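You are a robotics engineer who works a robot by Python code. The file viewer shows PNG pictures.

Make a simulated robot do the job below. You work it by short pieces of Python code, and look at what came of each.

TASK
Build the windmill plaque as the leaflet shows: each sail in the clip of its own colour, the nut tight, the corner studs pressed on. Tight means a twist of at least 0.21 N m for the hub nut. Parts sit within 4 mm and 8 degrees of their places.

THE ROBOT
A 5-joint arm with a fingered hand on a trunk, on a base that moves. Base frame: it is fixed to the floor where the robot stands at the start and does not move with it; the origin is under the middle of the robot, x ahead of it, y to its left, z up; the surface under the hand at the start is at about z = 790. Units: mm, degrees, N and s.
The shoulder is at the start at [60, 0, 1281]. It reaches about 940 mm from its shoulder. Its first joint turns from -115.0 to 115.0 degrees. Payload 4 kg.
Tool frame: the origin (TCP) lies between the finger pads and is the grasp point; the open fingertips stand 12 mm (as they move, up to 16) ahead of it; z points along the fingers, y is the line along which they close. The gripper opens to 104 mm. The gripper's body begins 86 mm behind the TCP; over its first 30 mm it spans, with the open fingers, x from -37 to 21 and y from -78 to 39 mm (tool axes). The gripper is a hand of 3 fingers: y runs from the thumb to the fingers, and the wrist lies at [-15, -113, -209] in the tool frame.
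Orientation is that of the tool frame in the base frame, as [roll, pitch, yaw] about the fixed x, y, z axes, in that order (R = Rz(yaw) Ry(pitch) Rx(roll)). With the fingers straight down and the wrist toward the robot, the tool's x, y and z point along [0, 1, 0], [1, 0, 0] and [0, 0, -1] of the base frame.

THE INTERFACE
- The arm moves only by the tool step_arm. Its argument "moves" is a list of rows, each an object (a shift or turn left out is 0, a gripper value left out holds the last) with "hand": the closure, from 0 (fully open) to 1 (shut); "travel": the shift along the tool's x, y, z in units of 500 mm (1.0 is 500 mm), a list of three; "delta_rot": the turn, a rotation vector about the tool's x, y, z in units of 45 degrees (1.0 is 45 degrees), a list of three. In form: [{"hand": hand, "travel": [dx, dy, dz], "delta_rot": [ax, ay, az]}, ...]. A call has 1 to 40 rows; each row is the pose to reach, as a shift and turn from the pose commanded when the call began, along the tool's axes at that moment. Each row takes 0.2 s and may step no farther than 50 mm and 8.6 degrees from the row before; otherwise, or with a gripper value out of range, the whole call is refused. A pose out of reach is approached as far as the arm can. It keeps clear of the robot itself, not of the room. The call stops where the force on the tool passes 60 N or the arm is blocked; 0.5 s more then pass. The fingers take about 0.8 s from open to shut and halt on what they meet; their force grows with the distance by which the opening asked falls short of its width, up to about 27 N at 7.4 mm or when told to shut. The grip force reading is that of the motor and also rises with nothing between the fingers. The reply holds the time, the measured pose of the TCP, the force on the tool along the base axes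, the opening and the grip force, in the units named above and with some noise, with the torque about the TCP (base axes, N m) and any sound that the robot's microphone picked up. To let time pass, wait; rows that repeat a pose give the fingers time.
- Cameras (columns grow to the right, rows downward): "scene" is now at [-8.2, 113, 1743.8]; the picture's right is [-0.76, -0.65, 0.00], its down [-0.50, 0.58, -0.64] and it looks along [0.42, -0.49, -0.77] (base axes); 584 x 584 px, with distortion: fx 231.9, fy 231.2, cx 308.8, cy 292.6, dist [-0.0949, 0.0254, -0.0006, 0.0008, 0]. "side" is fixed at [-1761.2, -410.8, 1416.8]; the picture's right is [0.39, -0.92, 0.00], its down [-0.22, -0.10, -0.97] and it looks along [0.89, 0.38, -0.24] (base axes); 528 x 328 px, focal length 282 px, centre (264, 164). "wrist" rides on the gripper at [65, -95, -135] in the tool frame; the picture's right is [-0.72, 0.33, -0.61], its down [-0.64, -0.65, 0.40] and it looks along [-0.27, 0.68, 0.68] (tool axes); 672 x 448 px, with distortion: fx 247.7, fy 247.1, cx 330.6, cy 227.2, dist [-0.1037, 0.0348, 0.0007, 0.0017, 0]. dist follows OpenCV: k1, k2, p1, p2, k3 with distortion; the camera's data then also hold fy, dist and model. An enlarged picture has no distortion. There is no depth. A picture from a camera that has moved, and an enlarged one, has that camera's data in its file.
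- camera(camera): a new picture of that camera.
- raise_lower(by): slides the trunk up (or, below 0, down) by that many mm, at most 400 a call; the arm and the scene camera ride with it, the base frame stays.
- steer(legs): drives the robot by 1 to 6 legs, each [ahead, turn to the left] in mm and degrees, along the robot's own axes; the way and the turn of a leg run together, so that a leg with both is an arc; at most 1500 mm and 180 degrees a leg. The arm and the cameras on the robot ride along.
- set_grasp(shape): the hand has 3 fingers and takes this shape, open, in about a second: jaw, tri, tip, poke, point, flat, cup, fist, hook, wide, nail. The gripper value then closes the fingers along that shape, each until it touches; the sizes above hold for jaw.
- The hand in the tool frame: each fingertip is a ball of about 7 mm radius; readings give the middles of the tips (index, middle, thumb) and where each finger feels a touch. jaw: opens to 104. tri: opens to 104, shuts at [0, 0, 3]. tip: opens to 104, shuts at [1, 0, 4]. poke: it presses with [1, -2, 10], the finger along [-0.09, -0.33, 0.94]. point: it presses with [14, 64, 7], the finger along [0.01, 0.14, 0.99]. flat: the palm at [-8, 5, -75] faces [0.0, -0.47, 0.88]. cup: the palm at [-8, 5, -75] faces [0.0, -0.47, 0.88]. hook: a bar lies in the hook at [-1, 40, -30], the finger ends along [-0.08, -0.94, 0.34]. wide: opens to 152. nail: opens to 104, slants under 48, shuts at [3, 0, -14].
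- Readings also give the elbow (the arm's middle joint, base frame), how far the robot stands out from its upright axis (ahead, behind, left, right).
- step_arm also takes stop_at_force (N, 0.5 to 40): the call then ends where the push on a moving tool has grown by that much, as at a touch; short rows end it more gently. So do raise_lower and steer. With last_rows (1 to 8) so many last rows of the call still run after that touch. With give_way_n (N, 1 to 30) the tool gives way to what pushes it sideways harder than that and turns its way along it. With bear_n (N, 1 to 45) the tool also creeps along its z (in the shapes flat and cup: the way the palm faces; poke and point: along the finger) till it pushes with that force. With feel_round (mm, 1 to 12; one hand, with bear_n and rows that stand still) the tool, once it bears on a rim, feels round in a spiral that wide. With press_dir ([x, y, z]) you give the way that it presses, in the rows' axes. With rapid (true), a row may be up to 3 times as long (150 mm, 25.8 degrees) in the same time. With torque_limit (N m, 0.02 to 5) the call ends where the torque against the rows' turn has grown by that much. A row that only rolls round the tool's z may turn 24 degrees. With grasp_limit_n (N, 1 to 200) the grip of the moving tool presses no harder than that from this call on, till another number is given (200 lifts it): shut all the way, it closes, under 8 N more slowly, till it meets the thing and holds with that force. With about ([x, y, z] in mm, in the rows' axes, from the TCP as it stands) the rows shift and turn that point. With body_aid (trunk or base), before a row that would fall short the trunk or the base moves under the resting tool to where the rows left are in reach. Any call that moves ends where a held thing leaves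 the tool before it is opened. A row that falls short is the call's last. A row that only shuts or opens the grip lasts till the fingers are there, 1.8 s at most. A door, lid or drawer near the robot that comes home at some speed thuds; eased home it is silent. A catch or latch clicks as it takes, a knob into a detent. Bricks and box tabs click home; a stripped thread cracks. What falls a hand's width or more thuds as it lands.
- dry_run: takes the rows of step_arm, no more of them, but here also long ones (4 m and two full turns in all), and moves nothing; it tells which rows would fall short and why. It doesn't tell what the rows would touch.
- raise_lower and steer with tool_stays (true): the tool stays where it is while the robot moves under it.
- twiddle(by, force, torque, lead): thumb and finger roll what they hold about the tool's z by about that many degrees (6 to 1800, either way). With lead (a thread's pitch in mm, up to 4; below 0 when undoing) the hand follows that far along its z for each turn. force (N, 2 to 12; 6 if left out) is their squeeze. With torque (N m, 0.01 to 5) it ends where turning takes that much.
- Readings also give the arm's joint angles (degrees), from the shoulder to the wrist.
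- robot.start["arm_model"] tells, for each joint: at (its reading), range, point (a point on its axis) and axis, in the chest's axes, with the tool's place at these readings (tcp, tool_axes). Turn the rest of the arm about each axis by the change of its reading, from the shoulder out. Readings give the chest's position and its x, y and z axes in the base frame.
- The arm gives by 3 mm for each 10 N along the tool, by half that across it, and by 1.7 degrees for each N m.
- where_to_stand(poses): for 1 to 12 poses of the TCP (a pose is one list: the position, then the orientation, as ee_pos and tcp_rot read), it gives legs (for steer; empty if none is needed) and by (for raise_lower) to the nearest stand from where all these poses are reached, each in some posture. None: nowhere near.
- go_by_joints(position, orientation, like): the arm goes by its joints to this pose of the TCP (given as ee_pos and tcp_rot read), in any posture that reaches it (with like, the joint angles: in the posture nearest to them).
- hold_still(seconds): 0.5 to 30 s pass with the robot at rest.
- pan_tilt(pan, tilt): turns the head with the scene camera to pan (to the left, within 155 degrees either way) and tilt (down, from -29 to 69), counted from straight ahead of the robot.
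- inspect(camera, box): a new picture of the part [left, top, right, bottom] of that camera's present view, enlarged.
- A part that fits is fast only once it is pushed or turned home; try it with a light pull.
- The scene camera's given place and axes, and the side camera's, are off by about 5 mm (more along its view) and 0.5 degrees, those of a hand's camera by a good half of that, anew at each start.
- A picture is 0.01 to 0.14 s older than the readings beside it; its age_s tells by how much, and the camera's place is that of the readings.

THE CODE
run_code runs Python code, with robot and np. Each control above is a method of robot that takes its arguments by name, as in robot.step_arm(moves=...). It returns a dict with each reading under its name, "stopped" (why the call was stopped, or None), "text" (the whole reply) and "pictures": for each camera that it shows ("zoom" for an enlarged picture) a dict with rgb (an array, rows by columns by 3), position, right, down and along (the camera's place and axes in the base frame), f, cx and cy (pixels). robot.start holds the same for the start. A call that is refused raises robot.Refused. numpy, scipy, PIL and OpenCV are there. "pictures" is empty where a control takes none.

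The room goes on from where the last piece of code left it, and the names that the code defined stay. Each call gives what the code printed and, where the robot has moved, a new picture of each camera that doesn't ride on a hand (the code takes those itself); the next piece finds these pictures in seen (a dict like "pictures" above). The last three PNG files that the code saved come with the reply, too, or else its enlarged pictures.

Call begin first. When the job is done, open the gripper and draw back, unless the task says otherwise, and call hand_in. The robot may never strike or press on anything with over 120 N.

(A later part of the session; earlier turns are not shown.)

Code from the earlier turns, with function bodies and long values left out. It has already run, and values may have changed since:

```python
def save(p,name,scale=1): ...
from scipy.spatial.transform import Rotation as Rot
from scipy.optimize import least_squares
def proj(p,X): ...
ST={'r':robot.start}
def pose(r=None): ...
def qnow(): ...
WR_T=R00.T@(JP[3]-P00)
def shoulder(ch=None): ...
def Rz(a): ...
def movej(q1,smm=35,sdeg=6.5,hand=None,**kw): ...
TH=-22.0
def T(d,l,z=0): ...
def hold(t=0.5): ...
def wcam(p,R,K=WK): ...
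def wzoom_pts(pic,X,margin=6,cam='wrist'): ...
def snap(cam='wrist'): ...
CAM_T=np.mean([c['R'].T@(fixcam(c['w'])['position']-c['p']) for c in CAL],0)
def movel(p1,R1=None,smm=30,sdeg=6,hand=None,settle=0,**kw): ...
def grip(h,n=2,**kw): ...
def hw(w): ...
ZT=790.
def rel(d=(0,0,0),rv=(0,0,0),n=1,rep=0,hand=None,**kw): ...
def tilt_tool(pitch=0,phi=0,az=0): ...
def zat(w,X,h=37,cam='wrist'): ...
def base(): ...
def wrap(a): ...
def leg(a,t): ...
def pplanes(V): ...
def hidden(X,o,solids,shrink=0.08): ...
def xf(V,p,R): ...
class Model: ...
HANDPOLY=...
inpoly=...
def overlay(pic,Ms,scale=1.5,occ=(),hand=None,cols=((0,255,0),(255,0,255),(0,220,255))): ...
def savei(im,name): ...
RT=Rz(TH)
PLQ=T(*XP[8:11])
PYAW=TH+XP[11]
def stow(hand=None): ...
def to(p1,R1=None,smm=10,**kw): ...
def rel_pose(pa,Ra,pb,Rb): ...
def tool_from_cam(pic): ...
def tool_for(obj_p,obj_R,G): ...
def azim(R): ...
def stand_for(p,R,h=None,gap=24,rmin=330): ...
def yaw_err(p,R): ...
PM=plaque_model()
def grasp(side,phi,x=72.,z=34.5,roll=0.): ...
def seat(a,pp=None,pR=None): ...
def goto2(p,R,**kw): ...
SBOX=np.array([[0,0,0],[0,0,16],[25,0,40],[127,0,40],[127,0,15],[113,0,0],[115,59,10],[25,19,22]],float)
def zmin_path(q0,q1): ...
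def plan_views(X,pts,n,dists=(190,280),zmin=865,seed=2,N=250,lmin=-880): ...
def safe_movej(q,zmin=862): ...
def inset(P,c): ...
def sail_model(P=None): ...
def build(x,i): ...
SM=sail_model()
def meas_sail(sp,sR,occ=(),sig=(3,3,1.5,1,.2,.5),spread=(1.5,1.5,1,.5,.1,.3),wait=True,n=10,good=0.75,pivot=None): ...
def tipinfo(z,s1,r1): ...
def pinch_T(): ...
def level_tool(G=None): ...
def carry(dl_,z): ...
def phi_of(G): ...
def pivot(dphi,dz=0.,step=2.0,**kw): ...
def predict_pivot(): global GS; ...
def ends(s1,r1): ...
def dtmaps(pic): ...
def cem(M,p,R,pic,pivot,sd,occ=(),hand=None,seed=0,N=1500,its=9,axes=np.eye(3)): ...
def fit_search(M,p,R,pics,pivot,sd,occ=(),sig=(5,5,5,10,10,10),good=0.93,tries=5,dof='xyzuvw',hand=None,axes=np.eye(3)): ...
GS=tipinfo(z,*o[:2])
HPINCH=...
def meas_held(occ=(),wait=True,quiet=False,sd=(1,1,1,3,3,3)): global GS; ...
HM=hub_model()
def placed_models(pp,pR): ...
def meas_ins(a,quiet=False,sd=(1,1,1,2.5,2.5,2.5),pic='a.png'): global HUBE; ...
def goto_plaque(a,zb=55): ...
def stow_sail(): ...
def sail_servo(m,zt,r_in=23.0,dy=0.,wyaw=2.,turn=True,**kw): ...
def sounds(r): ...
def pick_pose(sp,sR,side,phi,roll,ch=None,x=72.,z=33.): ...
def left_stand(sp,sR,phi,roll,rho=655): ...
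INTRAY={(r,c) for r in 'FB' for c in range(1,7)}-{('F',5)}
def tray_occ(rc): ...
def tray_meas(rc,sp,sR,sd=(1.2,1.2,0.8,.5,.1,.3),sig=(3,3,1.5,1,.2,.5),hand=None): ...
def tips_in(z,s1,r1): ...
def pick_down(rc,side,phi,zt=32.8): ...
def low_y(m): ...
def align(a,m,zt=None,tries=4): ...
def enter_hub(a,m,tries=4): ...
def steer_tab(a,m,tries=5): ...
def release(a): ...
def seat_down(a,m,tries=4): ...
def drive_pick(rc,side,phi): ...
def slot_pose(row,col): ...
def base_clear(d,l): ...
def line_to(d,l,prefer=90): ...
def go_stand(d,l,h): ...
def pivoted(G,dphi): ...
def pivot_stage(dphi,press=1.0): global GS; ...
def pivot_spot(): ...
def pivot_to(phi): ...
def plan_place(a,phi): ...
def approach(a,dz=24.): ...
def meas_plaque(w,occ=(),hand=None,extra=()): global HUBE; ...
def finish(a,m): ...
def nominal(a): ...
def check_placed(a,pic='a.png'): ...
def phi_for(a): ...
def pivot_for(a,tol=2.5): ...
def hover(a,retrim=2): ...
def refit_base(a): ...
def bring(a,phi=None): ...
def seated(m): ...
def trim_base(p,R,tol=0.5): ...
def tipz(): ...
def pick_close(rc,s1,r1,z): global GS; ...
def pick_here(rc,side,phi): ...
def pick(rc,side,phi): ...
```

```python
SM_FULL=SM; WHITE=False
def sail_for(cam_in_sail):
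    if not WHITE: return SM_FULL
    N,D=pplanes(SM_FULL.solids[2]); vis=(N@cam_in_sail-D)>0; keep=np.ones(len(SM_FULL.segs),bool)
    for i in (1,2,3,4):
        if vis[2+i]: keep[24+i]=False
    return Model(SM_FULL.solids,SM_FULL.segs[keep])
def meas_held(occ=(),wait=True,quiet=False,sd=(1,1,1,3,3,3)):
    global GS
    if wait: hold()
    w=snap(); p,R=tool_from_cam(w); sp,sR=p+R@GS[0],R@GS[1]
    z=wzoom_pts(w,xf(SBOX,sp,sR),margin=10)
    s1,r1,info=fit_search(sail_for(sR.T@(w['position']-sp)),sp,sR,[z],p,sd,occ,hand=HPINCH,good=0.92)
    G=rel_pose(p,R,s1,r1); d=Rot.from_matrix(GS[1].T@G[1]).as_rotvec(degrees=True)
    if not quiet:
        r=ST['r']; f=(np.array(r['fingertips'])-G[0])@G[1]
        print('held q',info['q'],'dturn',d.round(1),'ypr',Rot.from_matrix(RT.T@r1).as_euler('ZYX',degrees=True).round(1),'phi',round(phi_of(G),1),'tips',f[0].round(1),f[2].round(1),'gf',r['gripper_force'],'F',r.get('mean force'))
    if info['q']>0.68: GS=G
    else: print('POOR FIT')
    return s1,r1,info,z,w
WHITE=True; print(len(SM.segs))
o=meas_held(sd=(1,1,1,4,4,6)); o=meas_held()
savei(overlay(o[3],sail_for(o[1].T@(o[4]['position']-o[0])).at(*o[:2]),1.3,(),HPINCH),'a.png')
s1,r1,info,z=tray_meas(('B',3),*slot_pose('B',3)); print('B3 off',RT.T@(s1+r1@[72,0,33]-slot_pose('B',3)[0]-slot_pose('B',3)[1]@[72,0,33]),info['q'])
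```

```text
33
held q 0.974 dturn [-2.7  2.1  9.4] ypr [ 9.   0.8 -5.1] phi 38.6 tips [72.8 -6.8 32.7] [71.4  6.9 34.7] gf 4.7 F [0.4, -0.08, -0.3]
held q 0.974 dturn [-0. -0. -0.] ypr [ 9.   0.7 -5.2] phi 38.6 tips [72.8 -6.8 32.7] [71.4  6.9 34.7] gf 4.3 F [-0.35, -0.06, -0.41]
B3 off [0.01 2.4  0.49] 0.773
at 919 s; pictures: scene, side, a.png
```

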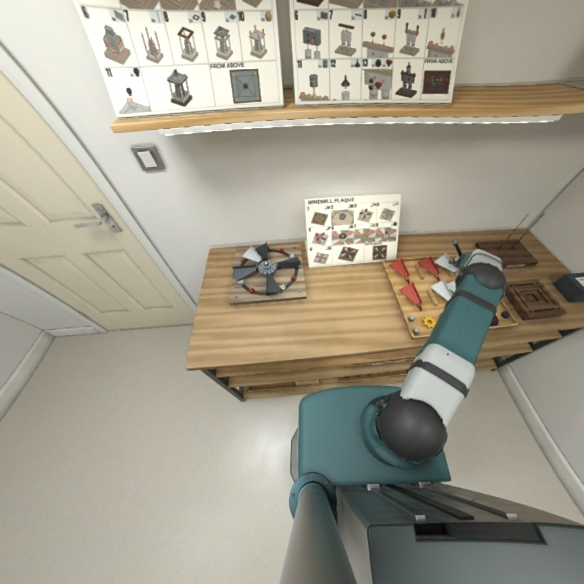

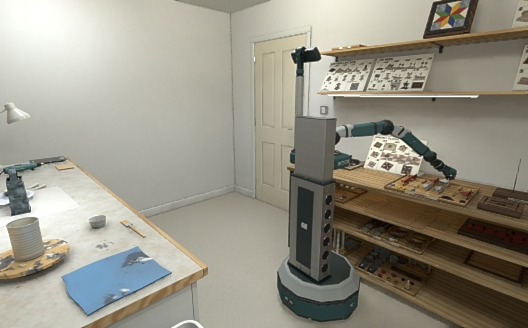

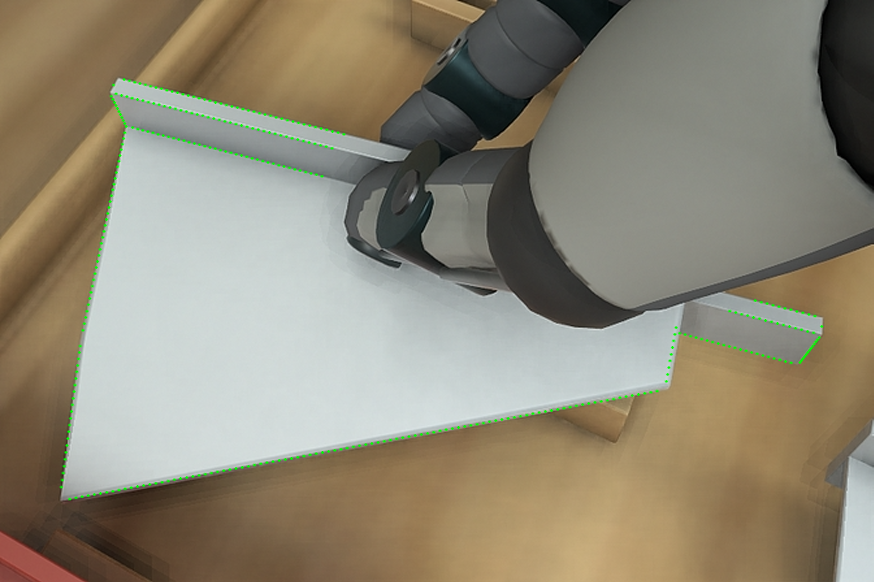

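```python
m=bring(120,phi=-3); m=align(120,m)
```

```text
held q 0.967 dturn [ 5.   1.7 -1. ] ypr [42.6  1.5  4.8] phi 40.1 tips [72.3 -6.6 34.3] [72.2  6.8 35.5] gf 4.6 F [0.08, -0.01, -0.33]
plan 120 -3 stand [  5.  11.  20. 580.] az 21
base [ 6.6 11.1 19.8] [8.2, 7.3, -2.1] [10.3, 7.8, 1143.4] t 938.0
held q 0.971 dturn [-0.5 -0.4  0.8] ypr [69.5  1.1  4.3] phi 39.7 tips [71.9 -6.2 34.1] [71.9  7.1 35.4] gf 4.4 F [0.35, -0.07, -0.34]
held q 0.946 dturn [-0.2  0.1  0.2] ypr [87.4 -0.1 -0.2] phi 39.8 tips [71.8 -6.2 34.2] [70.8  8.1 35.5] gf 4.4 F [0.08, 0.32, -0.32]
held q 0.996 dturn [ 0.1 -1.1  0.9] ypr [88.  -1.2 -0. ] phi 38.7 tips [72.5 -6.5 33.7] [71.7  7.8 35. ] gf 4.2 F [-0.02, 0.32, -0.37]
held q 0.996 dturn [-0.2  0.   0.4] ypr [97.2 -0.  -0.2] phi 28.4 tips [71.3 -5.8 33.4] [73.1  6.6 35.6] gf 10.2 F [-0.35, 0.93, 2.89]
held q 0.992 dturn [1.  0.1 0.2] ypr [109.7   0.    0.9] phi 17.0 tips [71.6 -5.  33.8] [73.4  6.8 35.3] gf 10.0 F [-0.36, 0.82, 2.29]
held q 0.913 dturn [ 1.7  0.9 -0.8] ypr [123.7   0.7   1.8] phi 6.5 tips [72.1 -6.4 33.9] [73.   6.7 35.1] gf 4.5 F [0.21, -0.13, 0.44]
held q 0.925 dturn [-2.1 -0.1 -2.5] ypr [136.   -0.1  -2. ] phi -5.9 tips [73.6 -5.7 34.1] [72.7  7.6 33.9] gf 4.2 F [-0.7, 0.49, 2.2]
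held q 0.945 dturn [ 2.1  3.3 -0.3] ypr [135.6   3.1   0.2] phi -2.6 tips [72.7 -5.6 34.4] [73.3  7.6 34.3] gf 4.7 F [0.11, -0.13, -0.29]
trim 2.8 -25.0
yaw err 0.71
turn left over [-0.3 -0.  -0.2]
stub [26.51  0.57 31.64] rim y 0.51 tab [138.85   0.15  31.7 ] ypr [-0.3 -0.   0.6] | q 0.898 pl 1049/1325 hub 140/140 hub [-0.11  0.  ] -0.05 | tipz 34.3 34.1 F [-0.04, -0.24, 0.02]
yaw err at hover 0.9
stub [22.57 -0.31 28.7 ] rim y -0.25 tab [134.91   0.11  27.52] ypr [ 0.2  0.6 -0.2] | q 0.969 pl 1033/1289 hub 132/135 hub [-0.1   0.01] -0.03 | tipz 34.1 34.0 F [-0.02, -0.04, 0.07]
at 976 s; pictures: scene, side, a.png
```

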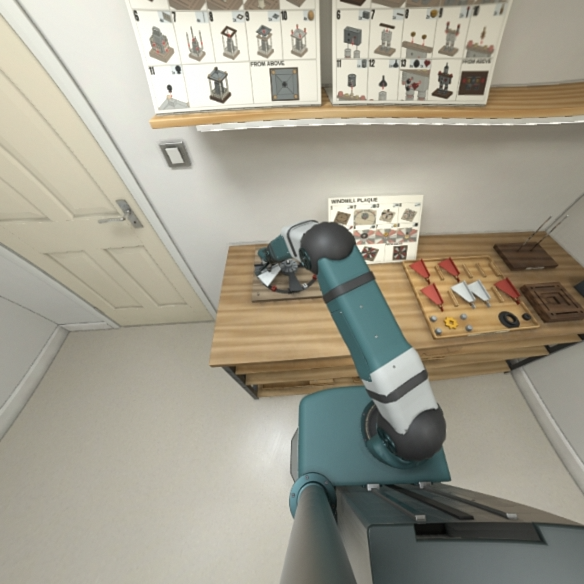

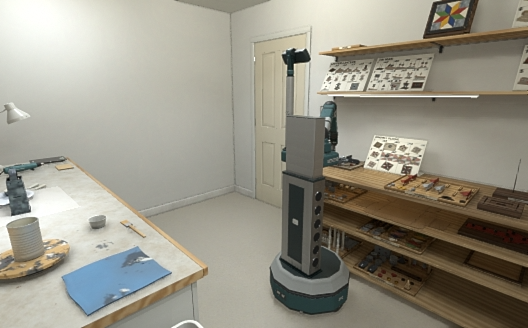

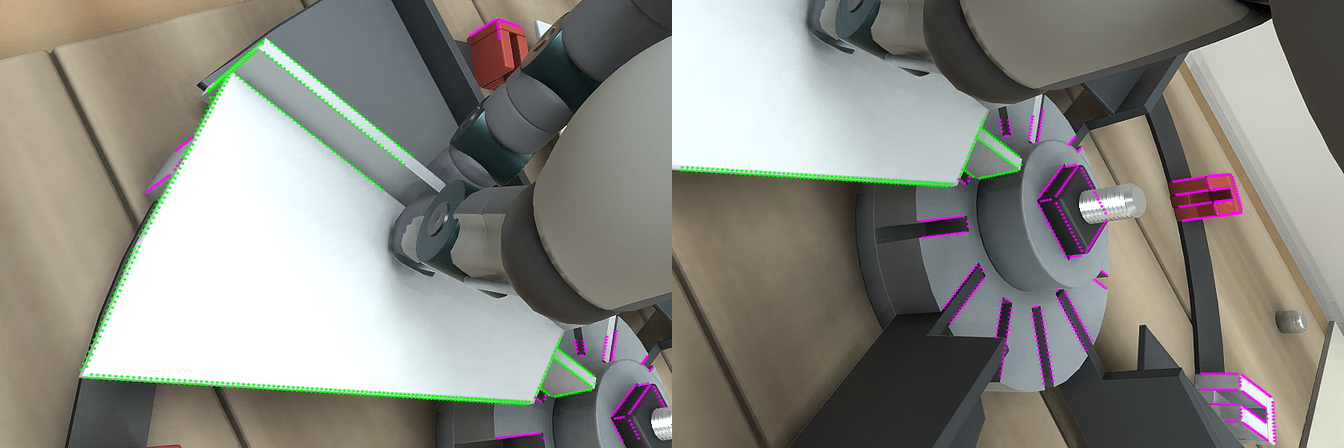

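```python
m,ok=finish(120,m)
if ok:
    import shutil; shutil.copy('a.png','b.png')
    o=pick(('F',3),'R',44)
```

```text
stub [22.41 -0.51 22.27] rim y -0.46 tab [134.71  -0.14  21.06] ypr [ 0.2  0.6 -0.3] | q 0.9 pl 1069/1341 hub 149/152 hub [-0.08 -0.01] -0.03 | tipz 34.2 34.1 F [-0.13, 0.18, 0.03]
stub [22.61 -0.76 19.6 ] rim y -0.70 tab [134.91  -0.39  18.45] ypr [ 0.1  0.6 -0.3] | q 0.875 pl 1113/1383 hub 162/166 hub [-0.09 -0.02] -0.04 | tipz 34.2 34.1 F [0.03, -0.04, -0.18]
stub [22.69 -0.83  8.81] rim y -0.72 tab [134.95  -0.31   8.95] ypr [ 0.2 -0.1 -0.8] | q 0.941 pl 1023/1294 hub 145/151 hub [-0.07 -0.06] -0.12 | tipz 33.8 33.8 F [0.0, -0.45, 1.18]
placed 120 stub [23.18 -0.48  9.3 ] tab [135.46   0.08   9.66] ypr [ 0.3 -0.2 -3.3] q 0.728 plaque [748.09 212.49 809.4 ] -0.69
base [   5.  -881.7    2.5] [-324.4, -817.9, -19.7] [-325.7, -819.4, 1143.0] t 1006.5
skew -8.9
hover q 0.911 off [-1.13  0.98  1.11] (array([74.3, 12.5, 53.9]), array([ 68.8, -17.3,  53.7]))
down q 0.918 (array([75.7, 13.8, 37.7]), array([ 70.2, -15.9,  37.6])) [-0.22, 0.0, 0.13] False
down q 0.925 (array([75.1, 15.4, 32.8]), array([ 69.6, -14.4,  32.5])) [-0.08, -0.42, -0.07] False
held q 0.944 dturn [ 0.  -0.  -0.2] ypr [-0.3  0.2 -2.6] phi 43.9 tips [73.   6.  32.2] [70.5 -5.6 33.3] gf 10.3 F [0.61, 0.59, 2.53]
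held q 0.944 dturn [2.2 2.2 0.1] ypr [-0.2  2.4 -0.7] phi 46.2 tips [72.9  8.4 33. ] [70.5 -5.6 33.6] gf 4.0 F [0.04, 0.33, -0.02]
held q 0.936 dturn [-7.1 -2.2 -8.2] ypr [-8.2 -0.4 -7.8] phi 44.1 tips [71.9  8.7 33.8] [71.5 -5.5 32.7] gf 4.3 F [0.13, 0.21, -0.13]
at 1021 s; pictures: scene, side, b.png, a.png
```

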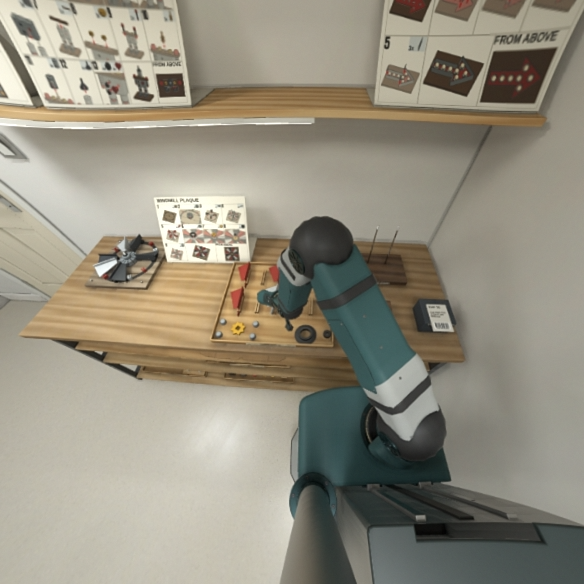

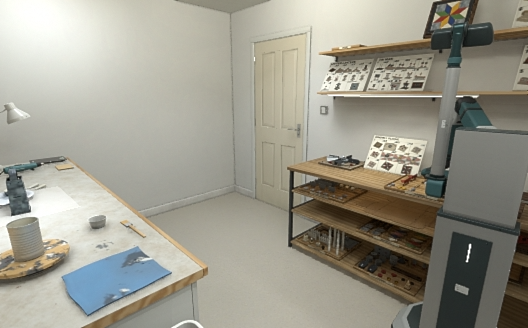

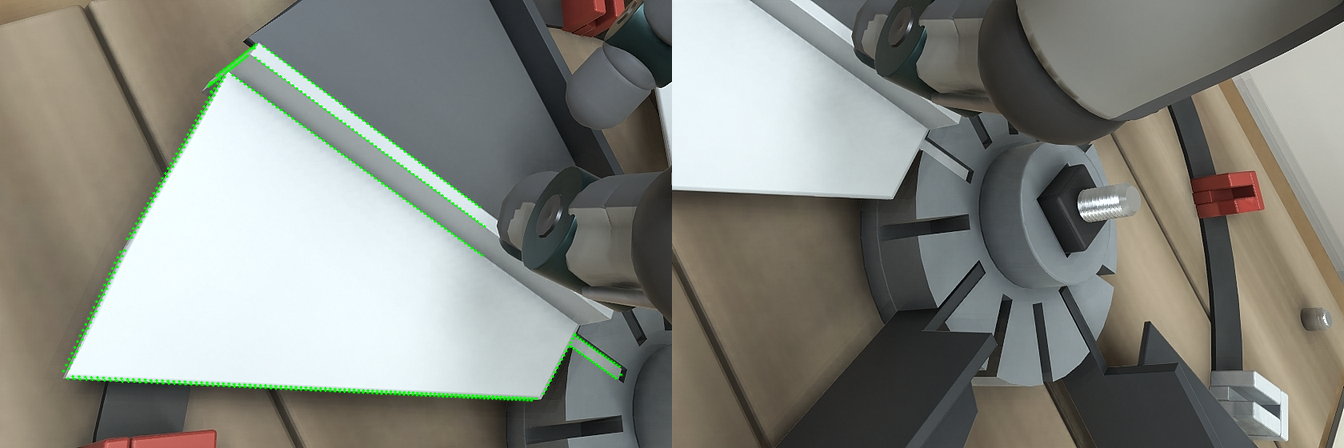

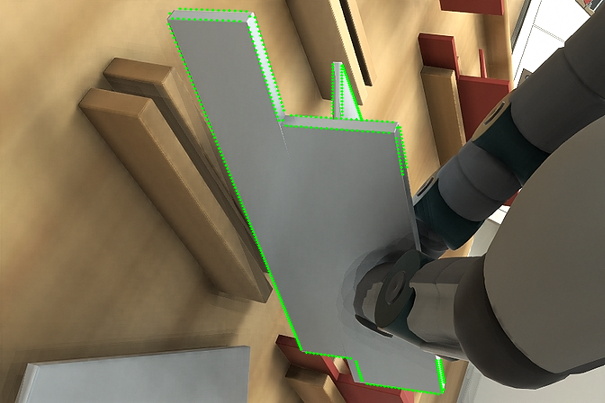

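```python
m=bring(300,phi=22); m=align(300,m)
```

```text
held q 0.92 dturn [-0.5 -0.  -0.4] ypr [-47.4  -0.1  -0.8] phi 44.1 tips [71.3  8.2 34.1] [71.  -6.  32.9] gf 3.9 F [-0.08, 0.02, 0.01]
plan 300 22 stand [  7.  99.   3. 576.] az 3
base [ 5.1 95.7  1.4] [40.0, 88.4, -20.8] [40.6, 86.8, 1142.9] t 1044.6
held q 0.949 dturn [-1.7  2.4 -2.4] ypr [-51.    2.3  -2.5] phi 46.4 tips [71.   7.1 37. ] [71.3 -5.1 36.9] gf 4.6 F [0.0, 0.29, 0.11]
held q 0.875 dturn [-0.9  0.2 -0. ] ypr [-16.    0.4  -1.2] phi 46.7 tips [71.1  6.9 37.1] [71.4 -5.2 36.8] gf 4.4 F [-0.21, 0.23, 0.08]
held q 0.942 dturn [ 2.5  0.2 -0.4] ypr [-16.4  -0.    2.6] phi 46.6 tips [71.   7.1 37.3] [71.  -5.8 36.6] gf 3.9 F [-0.22, 0.38, 0.09]
held q 0.96 dturn [ 1.7 -0.3 -0.9] ypr [-22.8   0.1   1.7] phi 33.5 tips [70.8  6.9 36.4] [70.7 -6.6 35.5] gf 4.4 F [0.23, -0.47, 1.87]
held q 0.964 dturn [2.4 0.1 1.5] ypr [-29.4   0.1   2.5] phi 21.3 tips [70.1  5.3 36.3] [70.9 -5.5 35.8] gf 10.3 F [0.38, -0.44, 2.93]
held q 0.965 dturn [-0.8  3.5  0.6] ypr [-28.7   3.7   1.6] phi 24.9 tips [70.5  5.8 36.4] [71.1 -5.8 35.3] gf 4.2 F [0.12, 0.02, -0.53]
trim -2.01 19.6
yaw err -0.42
POOR FIT
turn left over [ 0.1 -0.   0.1]
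POOR FIT
stub [ 17.03 -15.66  44.19] rim y -12.58 tab [125.46   4.47  22.87] ypr [10.6 10.9  6. ] | q 0.363 pl 912/1223 hub 223/235 hub [-0.  -0.1] -0.08 | tipz 37.2 36.5 F [0.11, 0.21, 0.19]
yaw err at hover -0.4
POOR FIT
stub [20.73 -5.01 35.11] rim y -3.30 tab [131.94   5.97  23.2 ] ypr [5.7 6.1 9.8] | q 0.342 pl 914/1246 hub 232/247 hub [-0.01 -0.15] -0.1 | tipz 35.8 36.5 F [0.32, -0.02, -0.39]
POOR FIT
stub [20.87 -4.59 34.71] rim y -3.05 tab [132.31   5.27  24.22] ypr [ 5.1  5.4 10.2] | q 0.337 pl 885/1206 hub 207/222 hub [-0.04 -0.14] -0.09 | tipz 35.8 36.5 F [-0.05, -0.29, -0.02]
POOR FIT
stub [20.78 -4.32 34.41] rim y -3.03 tab [132.58   3.88  25.96] ypr [ 4.3  4.3 10.4] | q 0.36 pl 931/1249 hub 226/243 hub [-0.   -0.19] -0.1 | tipz 37.1 36.5 F [0.04, 0.28, -0.02]
POOR FIT
stub [21.01 -4.33 34.59] rim y -2.76 tab [132.5    5.73  23.95] ypr [ 5.2  5.4 10.5] | q 0.337 pl 940/1256 hub 229/245 hub [ 0.01 -0.2 ] -0.1 | tipz 35.3 36.5 F [-0.02, -0.1, 0.01]
at 1106 s; pictures: scene, side, a.png
```

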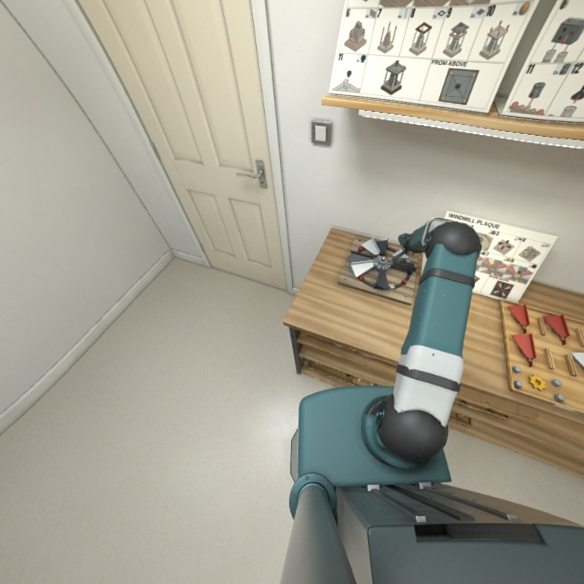

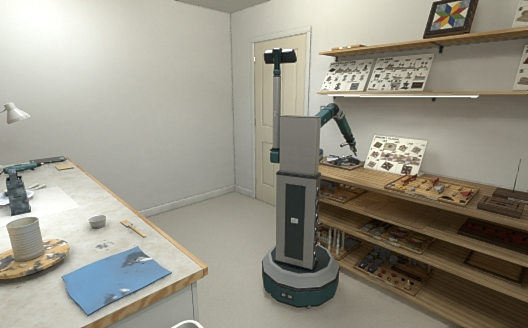

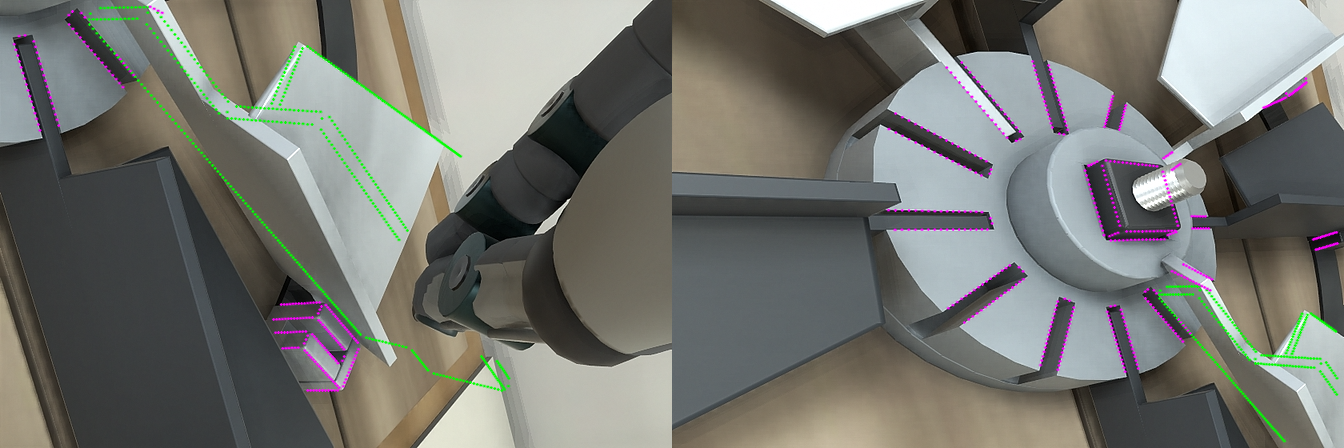

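```python
r=hold(); print(r['fingertips'],r.get('touch'),r['gripper_force'],r['width'],r['ee_pos'],r['mean force'])
w=snap(); z=wzoom_pts(w,[PLQ+Rz(PYAW+a)@[rr,0,zz] for a in (270,300,330) for rr in (10,155) for zz in (0,50)],margin=3); save(z,'a.png',1.6); ZD0=z
s=snap('scene'); save(zat(s,PLQ,48,'scene'),'b.png',1.3)
```

```text
[[2.1, 2.4, 4.5], [-8.3, -4.1, -53.8], [-2.4, -6.6, 3.1]] None 10.1 0.0 [786.9, -181.2, 882.1] [-0.35, 0.18, -0.19]
at 1108 s; pictures: scene, side, a.png, b.png
```

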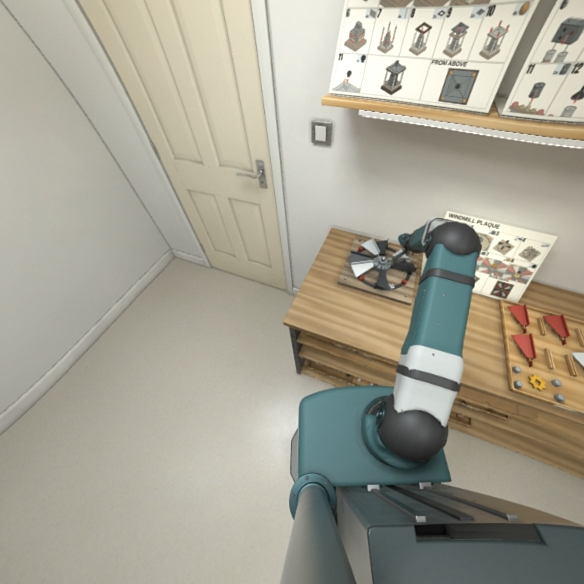

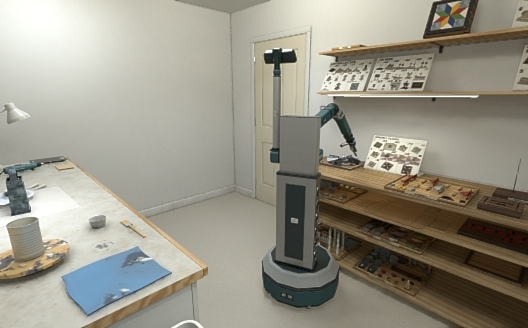

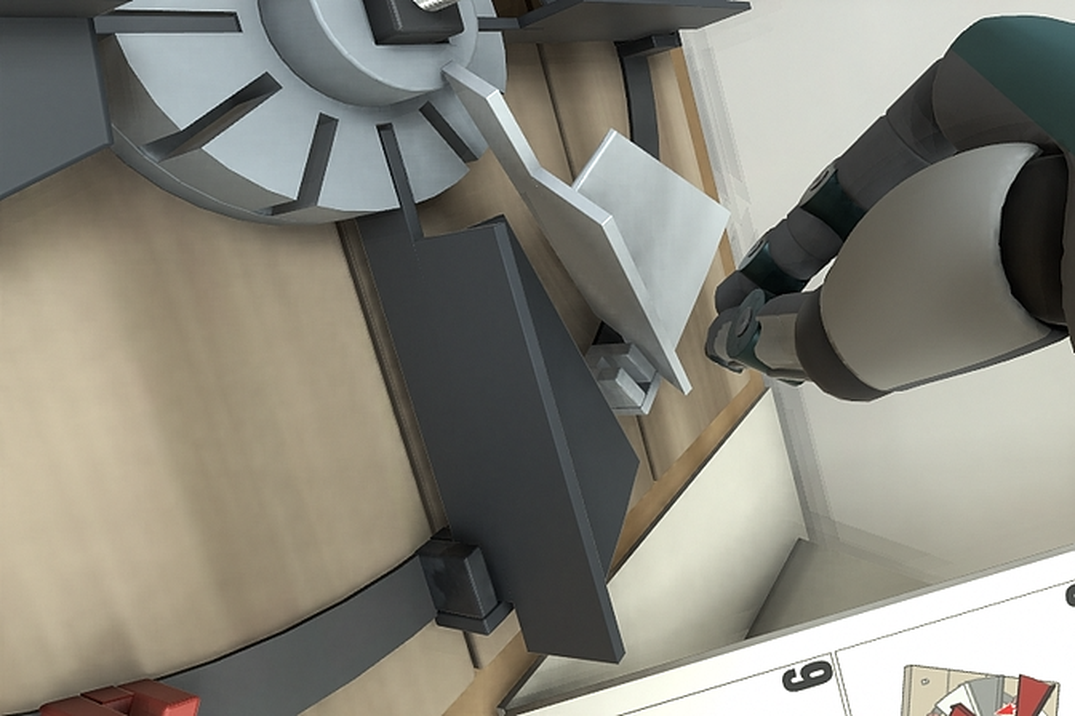

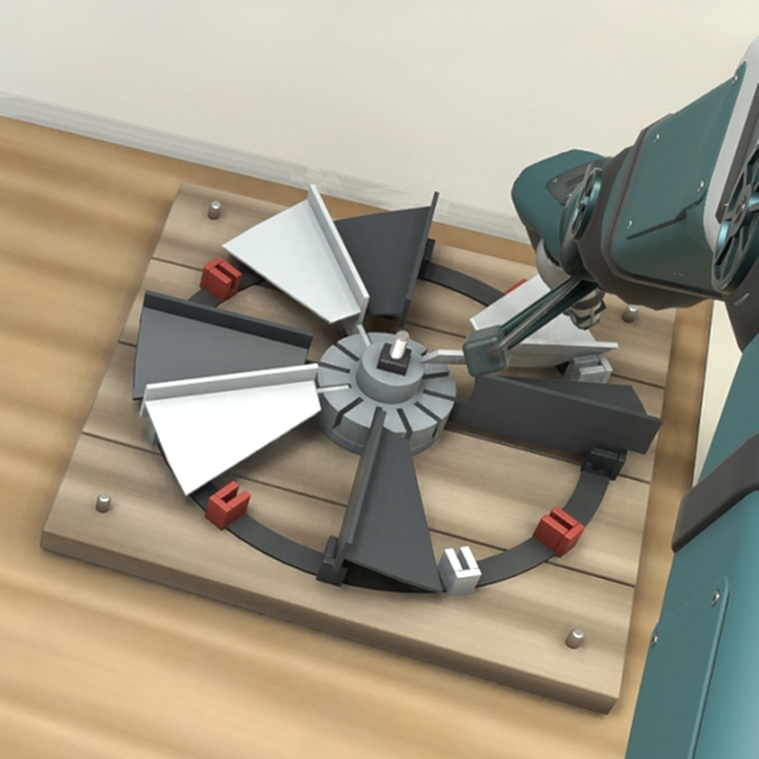

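```python
def pnp(pic,X,uv,p0,R0):
    f=lambda x:(proj(pic,xf(np.array(X,float),p0+x[:3],Rot.from_rotvec(x[3:]).as_matrix()@R0))-np.array(uv,float)).ravel()
    s=least_squares(f,np.zeros(6)); return p0+s.x[:3],Rot.from_rotvec(s.x[3:]).as_matrix()@R0,np.abs(s.fun).max()
X=[[0,-1.5,0],[0,-1.5,15.5],[24.6,-1.5,38.7],[125.5,-1.5,38.7],[24.5,19,22],[113.8,58,10.3]]
uv=np.array([(444,69),(489,99),(603,222),(684,395),(612,129),(729,209)])/1.6
fp,fR,res=pnp(ZD0,X,uv,*seat(300)); F=Rz(PYAW+300)
def rep(fp,fR): print('stub',F.T@(fp-PLQ),'tab',F.T@(fp+fR@[112.3,0,0]-PLQ),'corner',F.T@(fp+fR@[113.8,58,8.4]-PLQ),'ypr',Rot.from_matrix(F.T@fR).as_euler('ZYX',degrees=True))
print(res); rep(fp,fR)
rel((0,0,30),n=3); grip(hw(16),n=3)
goto2(PLQ+T(60,-130,125),tilt_tool(-8,0,-20),minclear=20); hold(); w=snap(); ZD1=wzoom_pts(w,xf(SBOX,fp,fR),margin=12)
occ=(PM+HM).at(PLQ,Rz(PYAW)).solids+[s for q in placed_models(PLQ,Rz(PYAW)) for s in q.solids]
for zz in (ZD0,ZD1):
    o=fit_search(sail_for(fR.T@(zz['position']-fp)),fp,fR,[zz],fp+fR@[60,10,20],(2,2,2,3,3,3),occ,good=0.88); print(o[2]['q']); rep(*o[:2])
savei(overlay(ZD1,SM.at(*o[:2]),1.4,occ,HANDPOLY),'a.png')
```

```text
2.13810719697193
stub [15.29 -0.91 40.14] tab [117.48  19.17  -1.87] corner [122.5   68.26  29.79] ypr [11.12 21.97 28.12]
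0.922
stub [13.95 -3.23 42.46] tab [115.99  17.43   0.36] corner [121.11  66.1   32.64] ypr [11.45 22.02 28.95]
0.998
stub [14.45 -1.95 41.02] tab [116.68  18.42  -0.77] corner [121.91  66.98  31.64] ypr [11.27 21.85 29.08]
at 1115 s; pictures: scene, side, a.png
```

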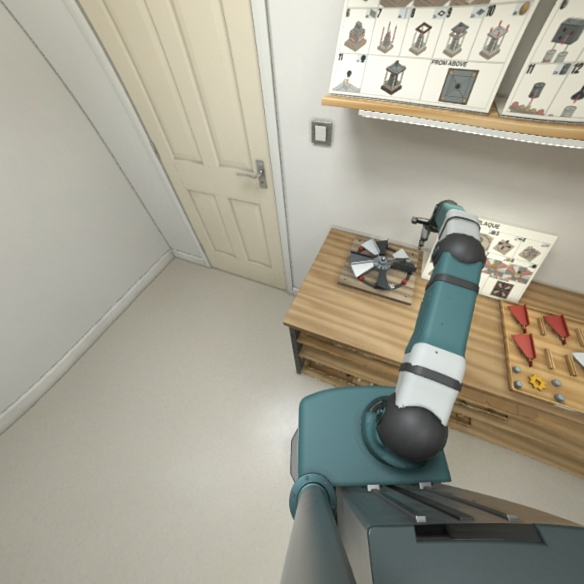

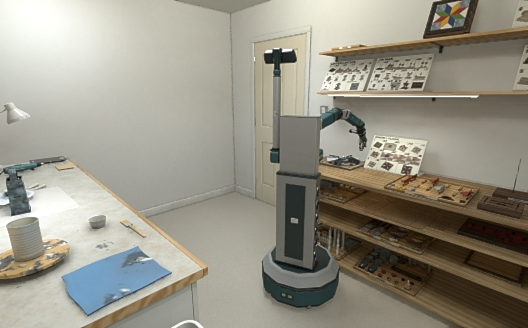

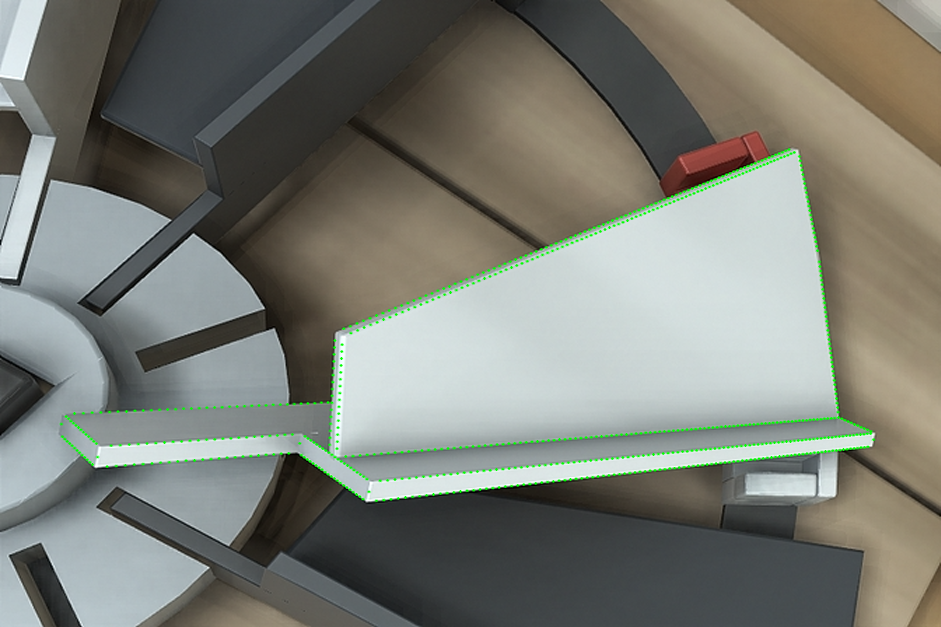

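```python
fp,fR=o[:2]
for roll in (0,-8):
    for phi in (-20,-10,0,10,20,30):
        G=grasp('R',phi,x=68,z=32.5,roll=roll); pt,Rt=tool_for(fp,fR,G); st=stand_for(pt,Rt)
        L=lambda v:(F.T@(pt+Rt@np.array(v,float)-PLQ)).round()
        print(roll,phi,'az',round(azim(Rt)-TH),'err',round(yaw_err(pt,Rt),1),None if st is None else np.round(st),'thumb',L([0,-15,3]),'IP',L([0,-28,-15]),'MCP',L([0,-45,-45]),'body',L([0,-78,-86]),'cam',L(CAM_T))
print((F.T@(xf(np.array([[25,0,38.7],[125,0,38.7],[114,58,10],[25,19,22]]),*seat(270))-PLQ).T).T)
```

```text
0 -20 az 64 err 65.8 None thumb [ 90. -16.  36.] IP [103. -34.  41.] MCP [124. -59.  53.] body [ 152. -101.   64.] cam [ 140. -154.  127.]
0 -10 az 58 err 58.8 None thumb [ 90. -16.  36.] IP [100. -35.  43.] MCP [117. -61.  57.] body [ 140. -106.   73.] cam [ 114. -157.  133.]
0 0 az 50 err 51.0 None thumb [ 90. -16.  36.] IP [ 98. -35.  44.] MCP [110. -63.  61.] body [ 127. -109.   80.] cam [  88. -158.  135.]
0 10 az 42 err 42.4 [  -1. -574.   20.  802.] thumb [ 90. -16.  36.] IP [ 95. -36.  45.] MCP [102. -64.  64.] body [ 112. -112.   84.] cam [  62. -157.  132.]
0 20 az 33 err 33.2 [   1. -384.   20.  686.] thumb [ 90. -16.  36.] IP [ 91. -36.  46.] MCP [ 94. -65.  65.] body [  97. -113.   87.] cam [  36. -153.  126.]
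0 30 az 24 err 23.8 [   3. -227.   20.  608.] thumb [ 90. -16.  36.] IP [ 88. -36.  46.] MCP [ 85. -65.  65.] body [  81. -113.   87.] cam [  12. -148.  116.]
-8 -20 az 68 err 69.8 None thumb [ 91. -17.  37.] IP [104. -33.  45.] MCP [126. -55.  60.] body [156. -95.  77.] cam [ 145. -140.  146.]
-8 -10 az 61 err 62.8 None thumb [ 91. -17.  37.] IP [102. -34.  47.] MCP [120. -57.  65.] body [144. -98.  87.] cam [ 120. -143.  152.]
-8 0 az 54 err 54.7 None thumb [ 91. -17.  37.] IP [ 99. -34.  49.] MCP [112. -59.  69.] body [ 131. -102.   94.] cam [  93. -145.  154.]
-8 10 az 45 err 45.6 [  -3. -654.   20.  878.] thumb [ 91. -17.  38.] IP [ 96. -35.  50.] MCP [104. -60.  72.] body [ 116. -104.   98.] cam [  67. -145.  151.]
-8 20 az 36 err 35.7 [   0. -432.   20.  734.] thumb [ 91. -17.  38.] IP [ 93. -35.  50.] MCP [ 96. -61.  73.] body [ 101. -106.  100.] cam [  41. -144.  143.]
-8 30 az 26 err 25.5 [   2. -254.   20.  640.] thumb [ 91. -17.  38.] IP [ 90. -35.  50.] MCP [ 88. -61.  73.] body [  85. -106.  100.] cam [  17. -142.  132.]
[[ 41.4  -23.9   47.  ]
 [128.   -73.9   47.  ]
 [147.47 -18.17  18.3 ]
 [ 50.9   -7.45  30.3 ]]
at 1115 s; pictures: none, as the robot has not moved
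```

```python
G=grasp('R',34,x=68,z=32.5,roll=-6); pt,Rt=tool_for(fp,fR,G); st=stand_for(pt,Rt); print(np.round(st))
stow(hand=hw(14)); go_stand(*st[:3]); trim_base(pt,Rt,tol=1.0)
up=fR[:,2]
goto2(pt+up*30+[0,0,60],Rt,minclear=12); to(pt+up*26,Rt)
def loose_meas(fp,fR,sd=(1.2,1.2,1.2,1,1,1)):
    hold(); w=snap(); z=wzoom_pts(w,xf(SBOX,fp,fR),margin=8)
    occ=(PM+HM).at(PLQ,Rz(PYAW)).solids+[s for q in placed_models(PLQ,Rz(PYAW)) for s in q.solids]
    s1,r1,info=fit_search(sail_for(fR.T@(z['position']-fp)),fp,fR,[z],fp+fR@[60,10,20],sd,occ,sig=(2,2,2,1,1,1),good=0.88)
    print('q',info['q'],'tips',tips_in(z,s1,r1),'F',ST['r']['mean force'],ST['r'].get('touch')); savei(overlay(z,SM.at(s1,r1),1.1,occ,HANDPOLY),'a.png'); return s1,r1,z
s1,r1,z=loose_meas(fp,fR)
for zt in (42,32.5):
    p,R=tool_from_cam(z); d=s1+r1@[68,0,zt]-(p+R@[0.3,-0.3,3.5]); r=rel(d,n=max(3,int(np.linalg.norm(d)/1.5)),stop_at_force=1.5); print(r['stopped'])
    s1,r1,z=loose_meas(fp,fR); rep(s1,r1)
    if r['stopped']: break
```

```text
[   2. -188.   20.  606.]
base [   0.6 -187.2   20.4] [-66.2, -175.3, -1.6] [-69.6, -173.8, 1142.9] t 1129.8
yaw err 0.12
q 0.938 tips (array([70.6, 14.2, 55.9]), array([ 69.6, -14.8,  60.2])) F [-0.16, 0.04, -0.01] None
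None
q 0.881 tips (array([69.5, 13.9, 40.5]), array([ 68.7, -15.1,  44.9])) F [0.11, -0.17, 0.07] None
stub [13.89 -4.76 41.79] tab [116.28  15.7    0.45] corner [121.33  64.26  32.9 ] ypr [11.3  21.6  29.04]
None
q 0.967 tips (array([69.6, 15. , 31.3]), array([ 68.9, -14. ,  35.8])) F [-0.12, -0.29, 0.05] None
stub [14.95 -3.75 41.87] tab [117.38  16.49   0.51] corner [122.47  65.12  32.85] ypr [11.18 21.61 28.89]
at 1140 s; pictures: scene, side, a.png
```

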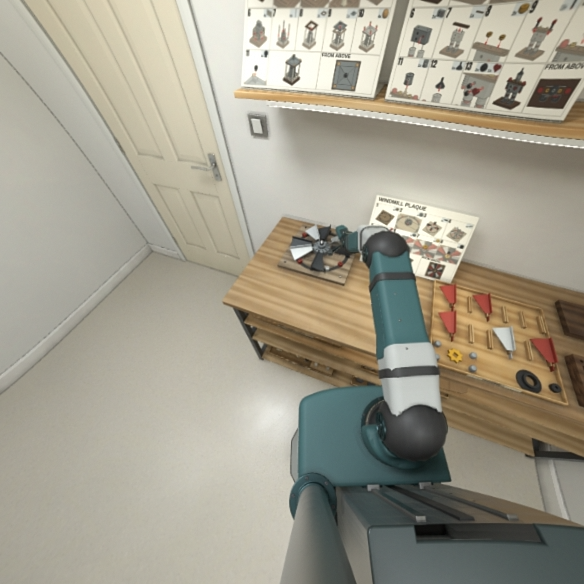

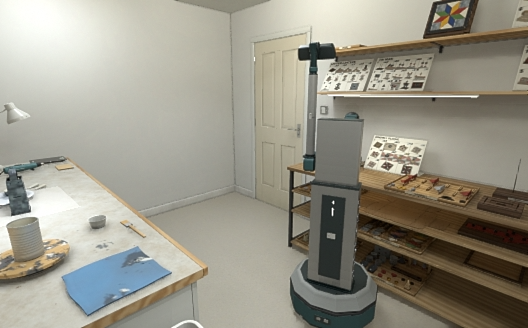

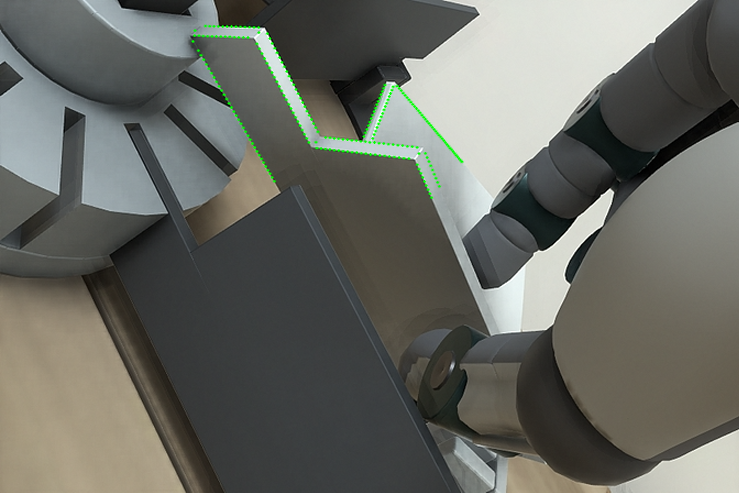

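```python
def occ_plaque(): return (PM+HM).at(PLQ,Rz(PYAW)).solids+[s for q in placed_models(PLQ,Rz(PYAW)) for s in q.solids]
rel(-up*0.8); s1,r1,z=loose_meas(fp,fR); GS=rel_pose(*tool_from_cam(z),s1,r1)
r=grip(1.0,n=4,grasp_limit_n=10); o=meas_held(occ_plaque(),sd=(1,1,1,4,3,3)); print(ST['r'].get('touch')); a,b=tipz()
if max(a[2],b[2])<36.8 and o[2]['q']>0.7:
    rel(up*4+[0,0,8],n=8); o=meas_held(occ_plaque(),sd=(1,1,1,4,3,3)); print(ST['r'].get('touch'))
savei(overlay(o[3],SM.at(*o[:2]),1.1,occ_plaque(),HPINCH),'a.png')
```

```text
q 0.942 tips (array([69.6, 12.9, 31.2]), array([ 69.5, -15.5,  33.8])) F [0.62, -0.48, 0.95] [[2.7, 16.4, 12.2], None, None]
held q 0.95 dturn [-0.6  0.7  0.4] ypr [-48.8  22.1  25. ] phi 34.2 tips [70.1  7.3 32. ] [70.  -5.8 35.1] gf 9.6 F [2.01, -1.58, 3.93]
[[2.8, 5.4, 7.7], None, [1.3, -2.6, 2.1]]
held q 0.885 dturn [-3.4 -1.   5. ] ypr [-44.4  19.2  22.8] phi 33.0 tips [69.2  7.2 33.3] [70.1 -5.5 34.5] gf 4.9 F [-0.06, -0.16, -0.16]
[[0.9, -2.5, 4.4], None, [0.9, -4.8, 2.8]]
at 1146 s; pictures: scene, side, a.png
```

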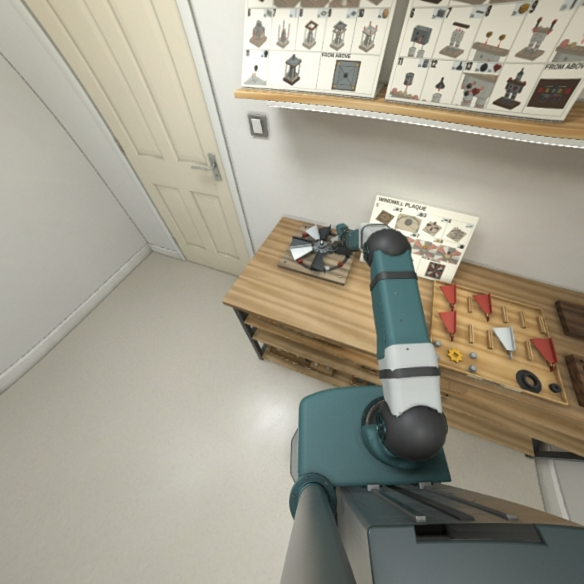

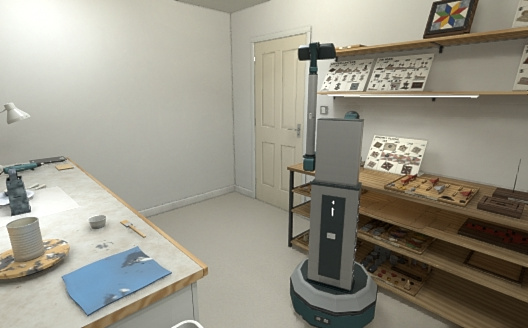

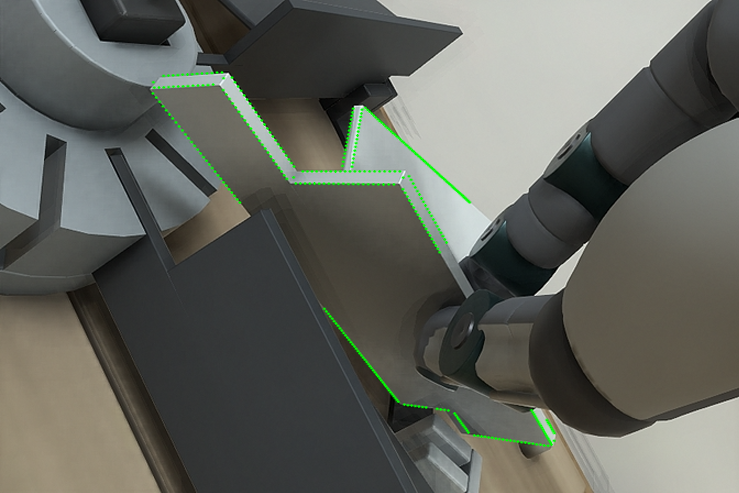

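```python
_mh=meas_held
def meas_held(occ=(),wait=True,quiet=False,sd=(1,1,1,3,3,3)):
    o=_mh(occ,wait,quiet,sd); t=ST['r'].get('touch')
    if o[2]['q']<=0.68: o=_mh(occ,False,quiet,(2,2,2,6,6,7))
    if o[2]['q']<=0.68 or not t:
        savei(overlay(o[3],SM.at(*o[:2]),1.1,occ,HPINCH),'a.png'); raise RuntimeError('sail lost or not fitted: q %s touch %s'%(o[2]['q'],t))
    return o
def depth(): return max(t[2] for t in tipz())
def aim_az(d,l): return np.degrees(np.arctan2(np.clip(l,-900,300)-l,470-d))
def set_az(az):
    q=qnow().copy(); j=-wrap(az-base()[2]); j=np.clip(j,-108,108)
    if abs(j-q[0])>2: q[0]=j; movej(q,smm=28,sdeg=4)
def turn_keep(t):
    n=int(np.ceil(abs(t)/44))
    for k in range(n):
        d,l,h=base(); set_az(aim_az(d,l)-t/n/2); leg(0,t/n)
    if n: d,l,h=base(); set_az(aim_az(d,l))
def drive_over(d,l,h):
    d0,l0,h0=base(); set_az(aim_az(d0,l0))
    def back(d,l,h):
        b=0
        while base_clear(d-b*np.cos(np.radians(h)),l-b*np.sin(np.radians(h)))<365 and b<200: b+=5
        return b
    leg(-back(d0,l0,h0),0); b=back(d,l,h); D,L=d-b*np.cos(np.radians(h)),l-b*np.sin(np.radians(h))
    for k in range(4):
        d0,l0,h0=base(); dist=np.hypot(D-d0,L-l0)
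        if dist<8: break
        a=np.degrees(np.arctan2(L-l0,D-d0)); sg=1
        if abs(wrap(a+180+80))<abs(wrap(a+80)): a=wrap(a+180); sg=-1
        t=wrap(a-h0)
        if abs(t)>8: turn_keep(t)
        t=wrap(a-base()[2])
        if abs(t)>0.8: leg(0,t)
        step=dist if dist<800 else dist/2
        set_az(aim_az(d0,l0+(L-l0)*step/dist*0.7)); leg(sg*step,0)
        if step==dist: break
    turn_keep(wrap(h-base()[2])); t=wrap(h-base()[2])
    d0,l0,h0=base(); leg((d-d0)*np.cos(np.radians(h0))+(l-l0)*np.sin(np.radians(h0)),0); print('base',np.round(base(),1))
def stow_sail(z=940):
    s=shoulder(); d,l,h=base(); az=TH+aim_az(d,l); R=level_tool(); R=Rz(az-azim(R))@R
    p=pose()[0]
    if p[2]<915: movel([p[0],p[1],925],smm=15)
    wr=s+Rz(az)@[345,0,0]; t=wr-R@WR_T; t[2]=z
    return goto2(t,R,minclear=15,smm=22,sdeg=3.5)
def touch_down():
    carry(pivot_spot(),885); o=meas_held()
    R=level_tool(); p=pose()[0]; to([p[0],p[1],ZT+7-(R@GS[0])[2]],R,smm=12); o=meas_held(quiet=True)
    r=rel((0,0,-12),n=14,stop_at_force=1.5); assert r['stopped']; return meas_held(quiet=True)
def repinch():
    "spar on the bench: loosen, sink the tips to the blade, shut again"
    global GS
    for k in range(3):
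        grip(hw(11),n=3); o=_mh(sd=(1.5,1.5,1,5,2,3)); a,b=tipz(); zc=(a[2]+b[2])/2; p,R=pose(); sR=R@GS[1]
        rel(sR@[72-(a[0]+b[0])/2,0,32.8-zc],n=5,stop_at_force=2); o=_mh(sd=(1.5,1.5,1,3,2,3))
        grip(1.0,n=4,grasp_limit_n=10); o=_mh(sd=(1.5,1.5,1,5,2,3)); a,b=tipz()
        if depth()<36 and abs(a[1]-b[1])>7 and o[2]['q']>0.68: return o
    raise RuntimeError('repinch failed')
rel((0,0,55),n=8); o=meas_held(); print(depth())
stow_sail(); o=meas_held(); print(depth()); st=plan_place(300,phi_of(GS)); savei(overlay(o[3],SM.at(*o[:2]),0.8,(),HPINCH),'a.png')
```

```text
held q 0.888 dturn [-1.3  0.5 -0. ] ypr [-44.3  19.7  21.6] phi 33.5 tips [69.6  6.7 33.6] [68.8 -6.2 34.3] gf 4.6 F [0.05, -0.14, -0.53]
34.250823311229745
Traceback (most recent call last):
  File "code102", line 60, in <module>
    stow_sail(); o=meas_held(); print(depth()); st=plan_place(300,phi_of(GS)); savei(overlay(o[3],SM.at(*o[:2]),0.8,(),HPINCH),'a.png')
    ~~~~~~~~~^^
  File "code102", line 45, in stow_sail
    return goto2(t,R,minclear=15,smm=22,sdeg=3.5)
  File "code48", line 5, in goto2
    R=feas(p,R); q,ep,er=ik0(p,R,chest()); return goto(p,R,q0=q,settle=0,**kw)
                                                  ~~~~^^^^^^^^^^^^^^^^^^^^^^^^
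  File "code16", line 27, in goto
    c=pathclear(qnow(),q); assert c>minclear,('clear',c)
                                  ^^^^^^^^^^
AssertionError: ('clear', np.float64(13.067633373010612))
at 1149 s; pictures: scene, side, 1669_zoom.png
```

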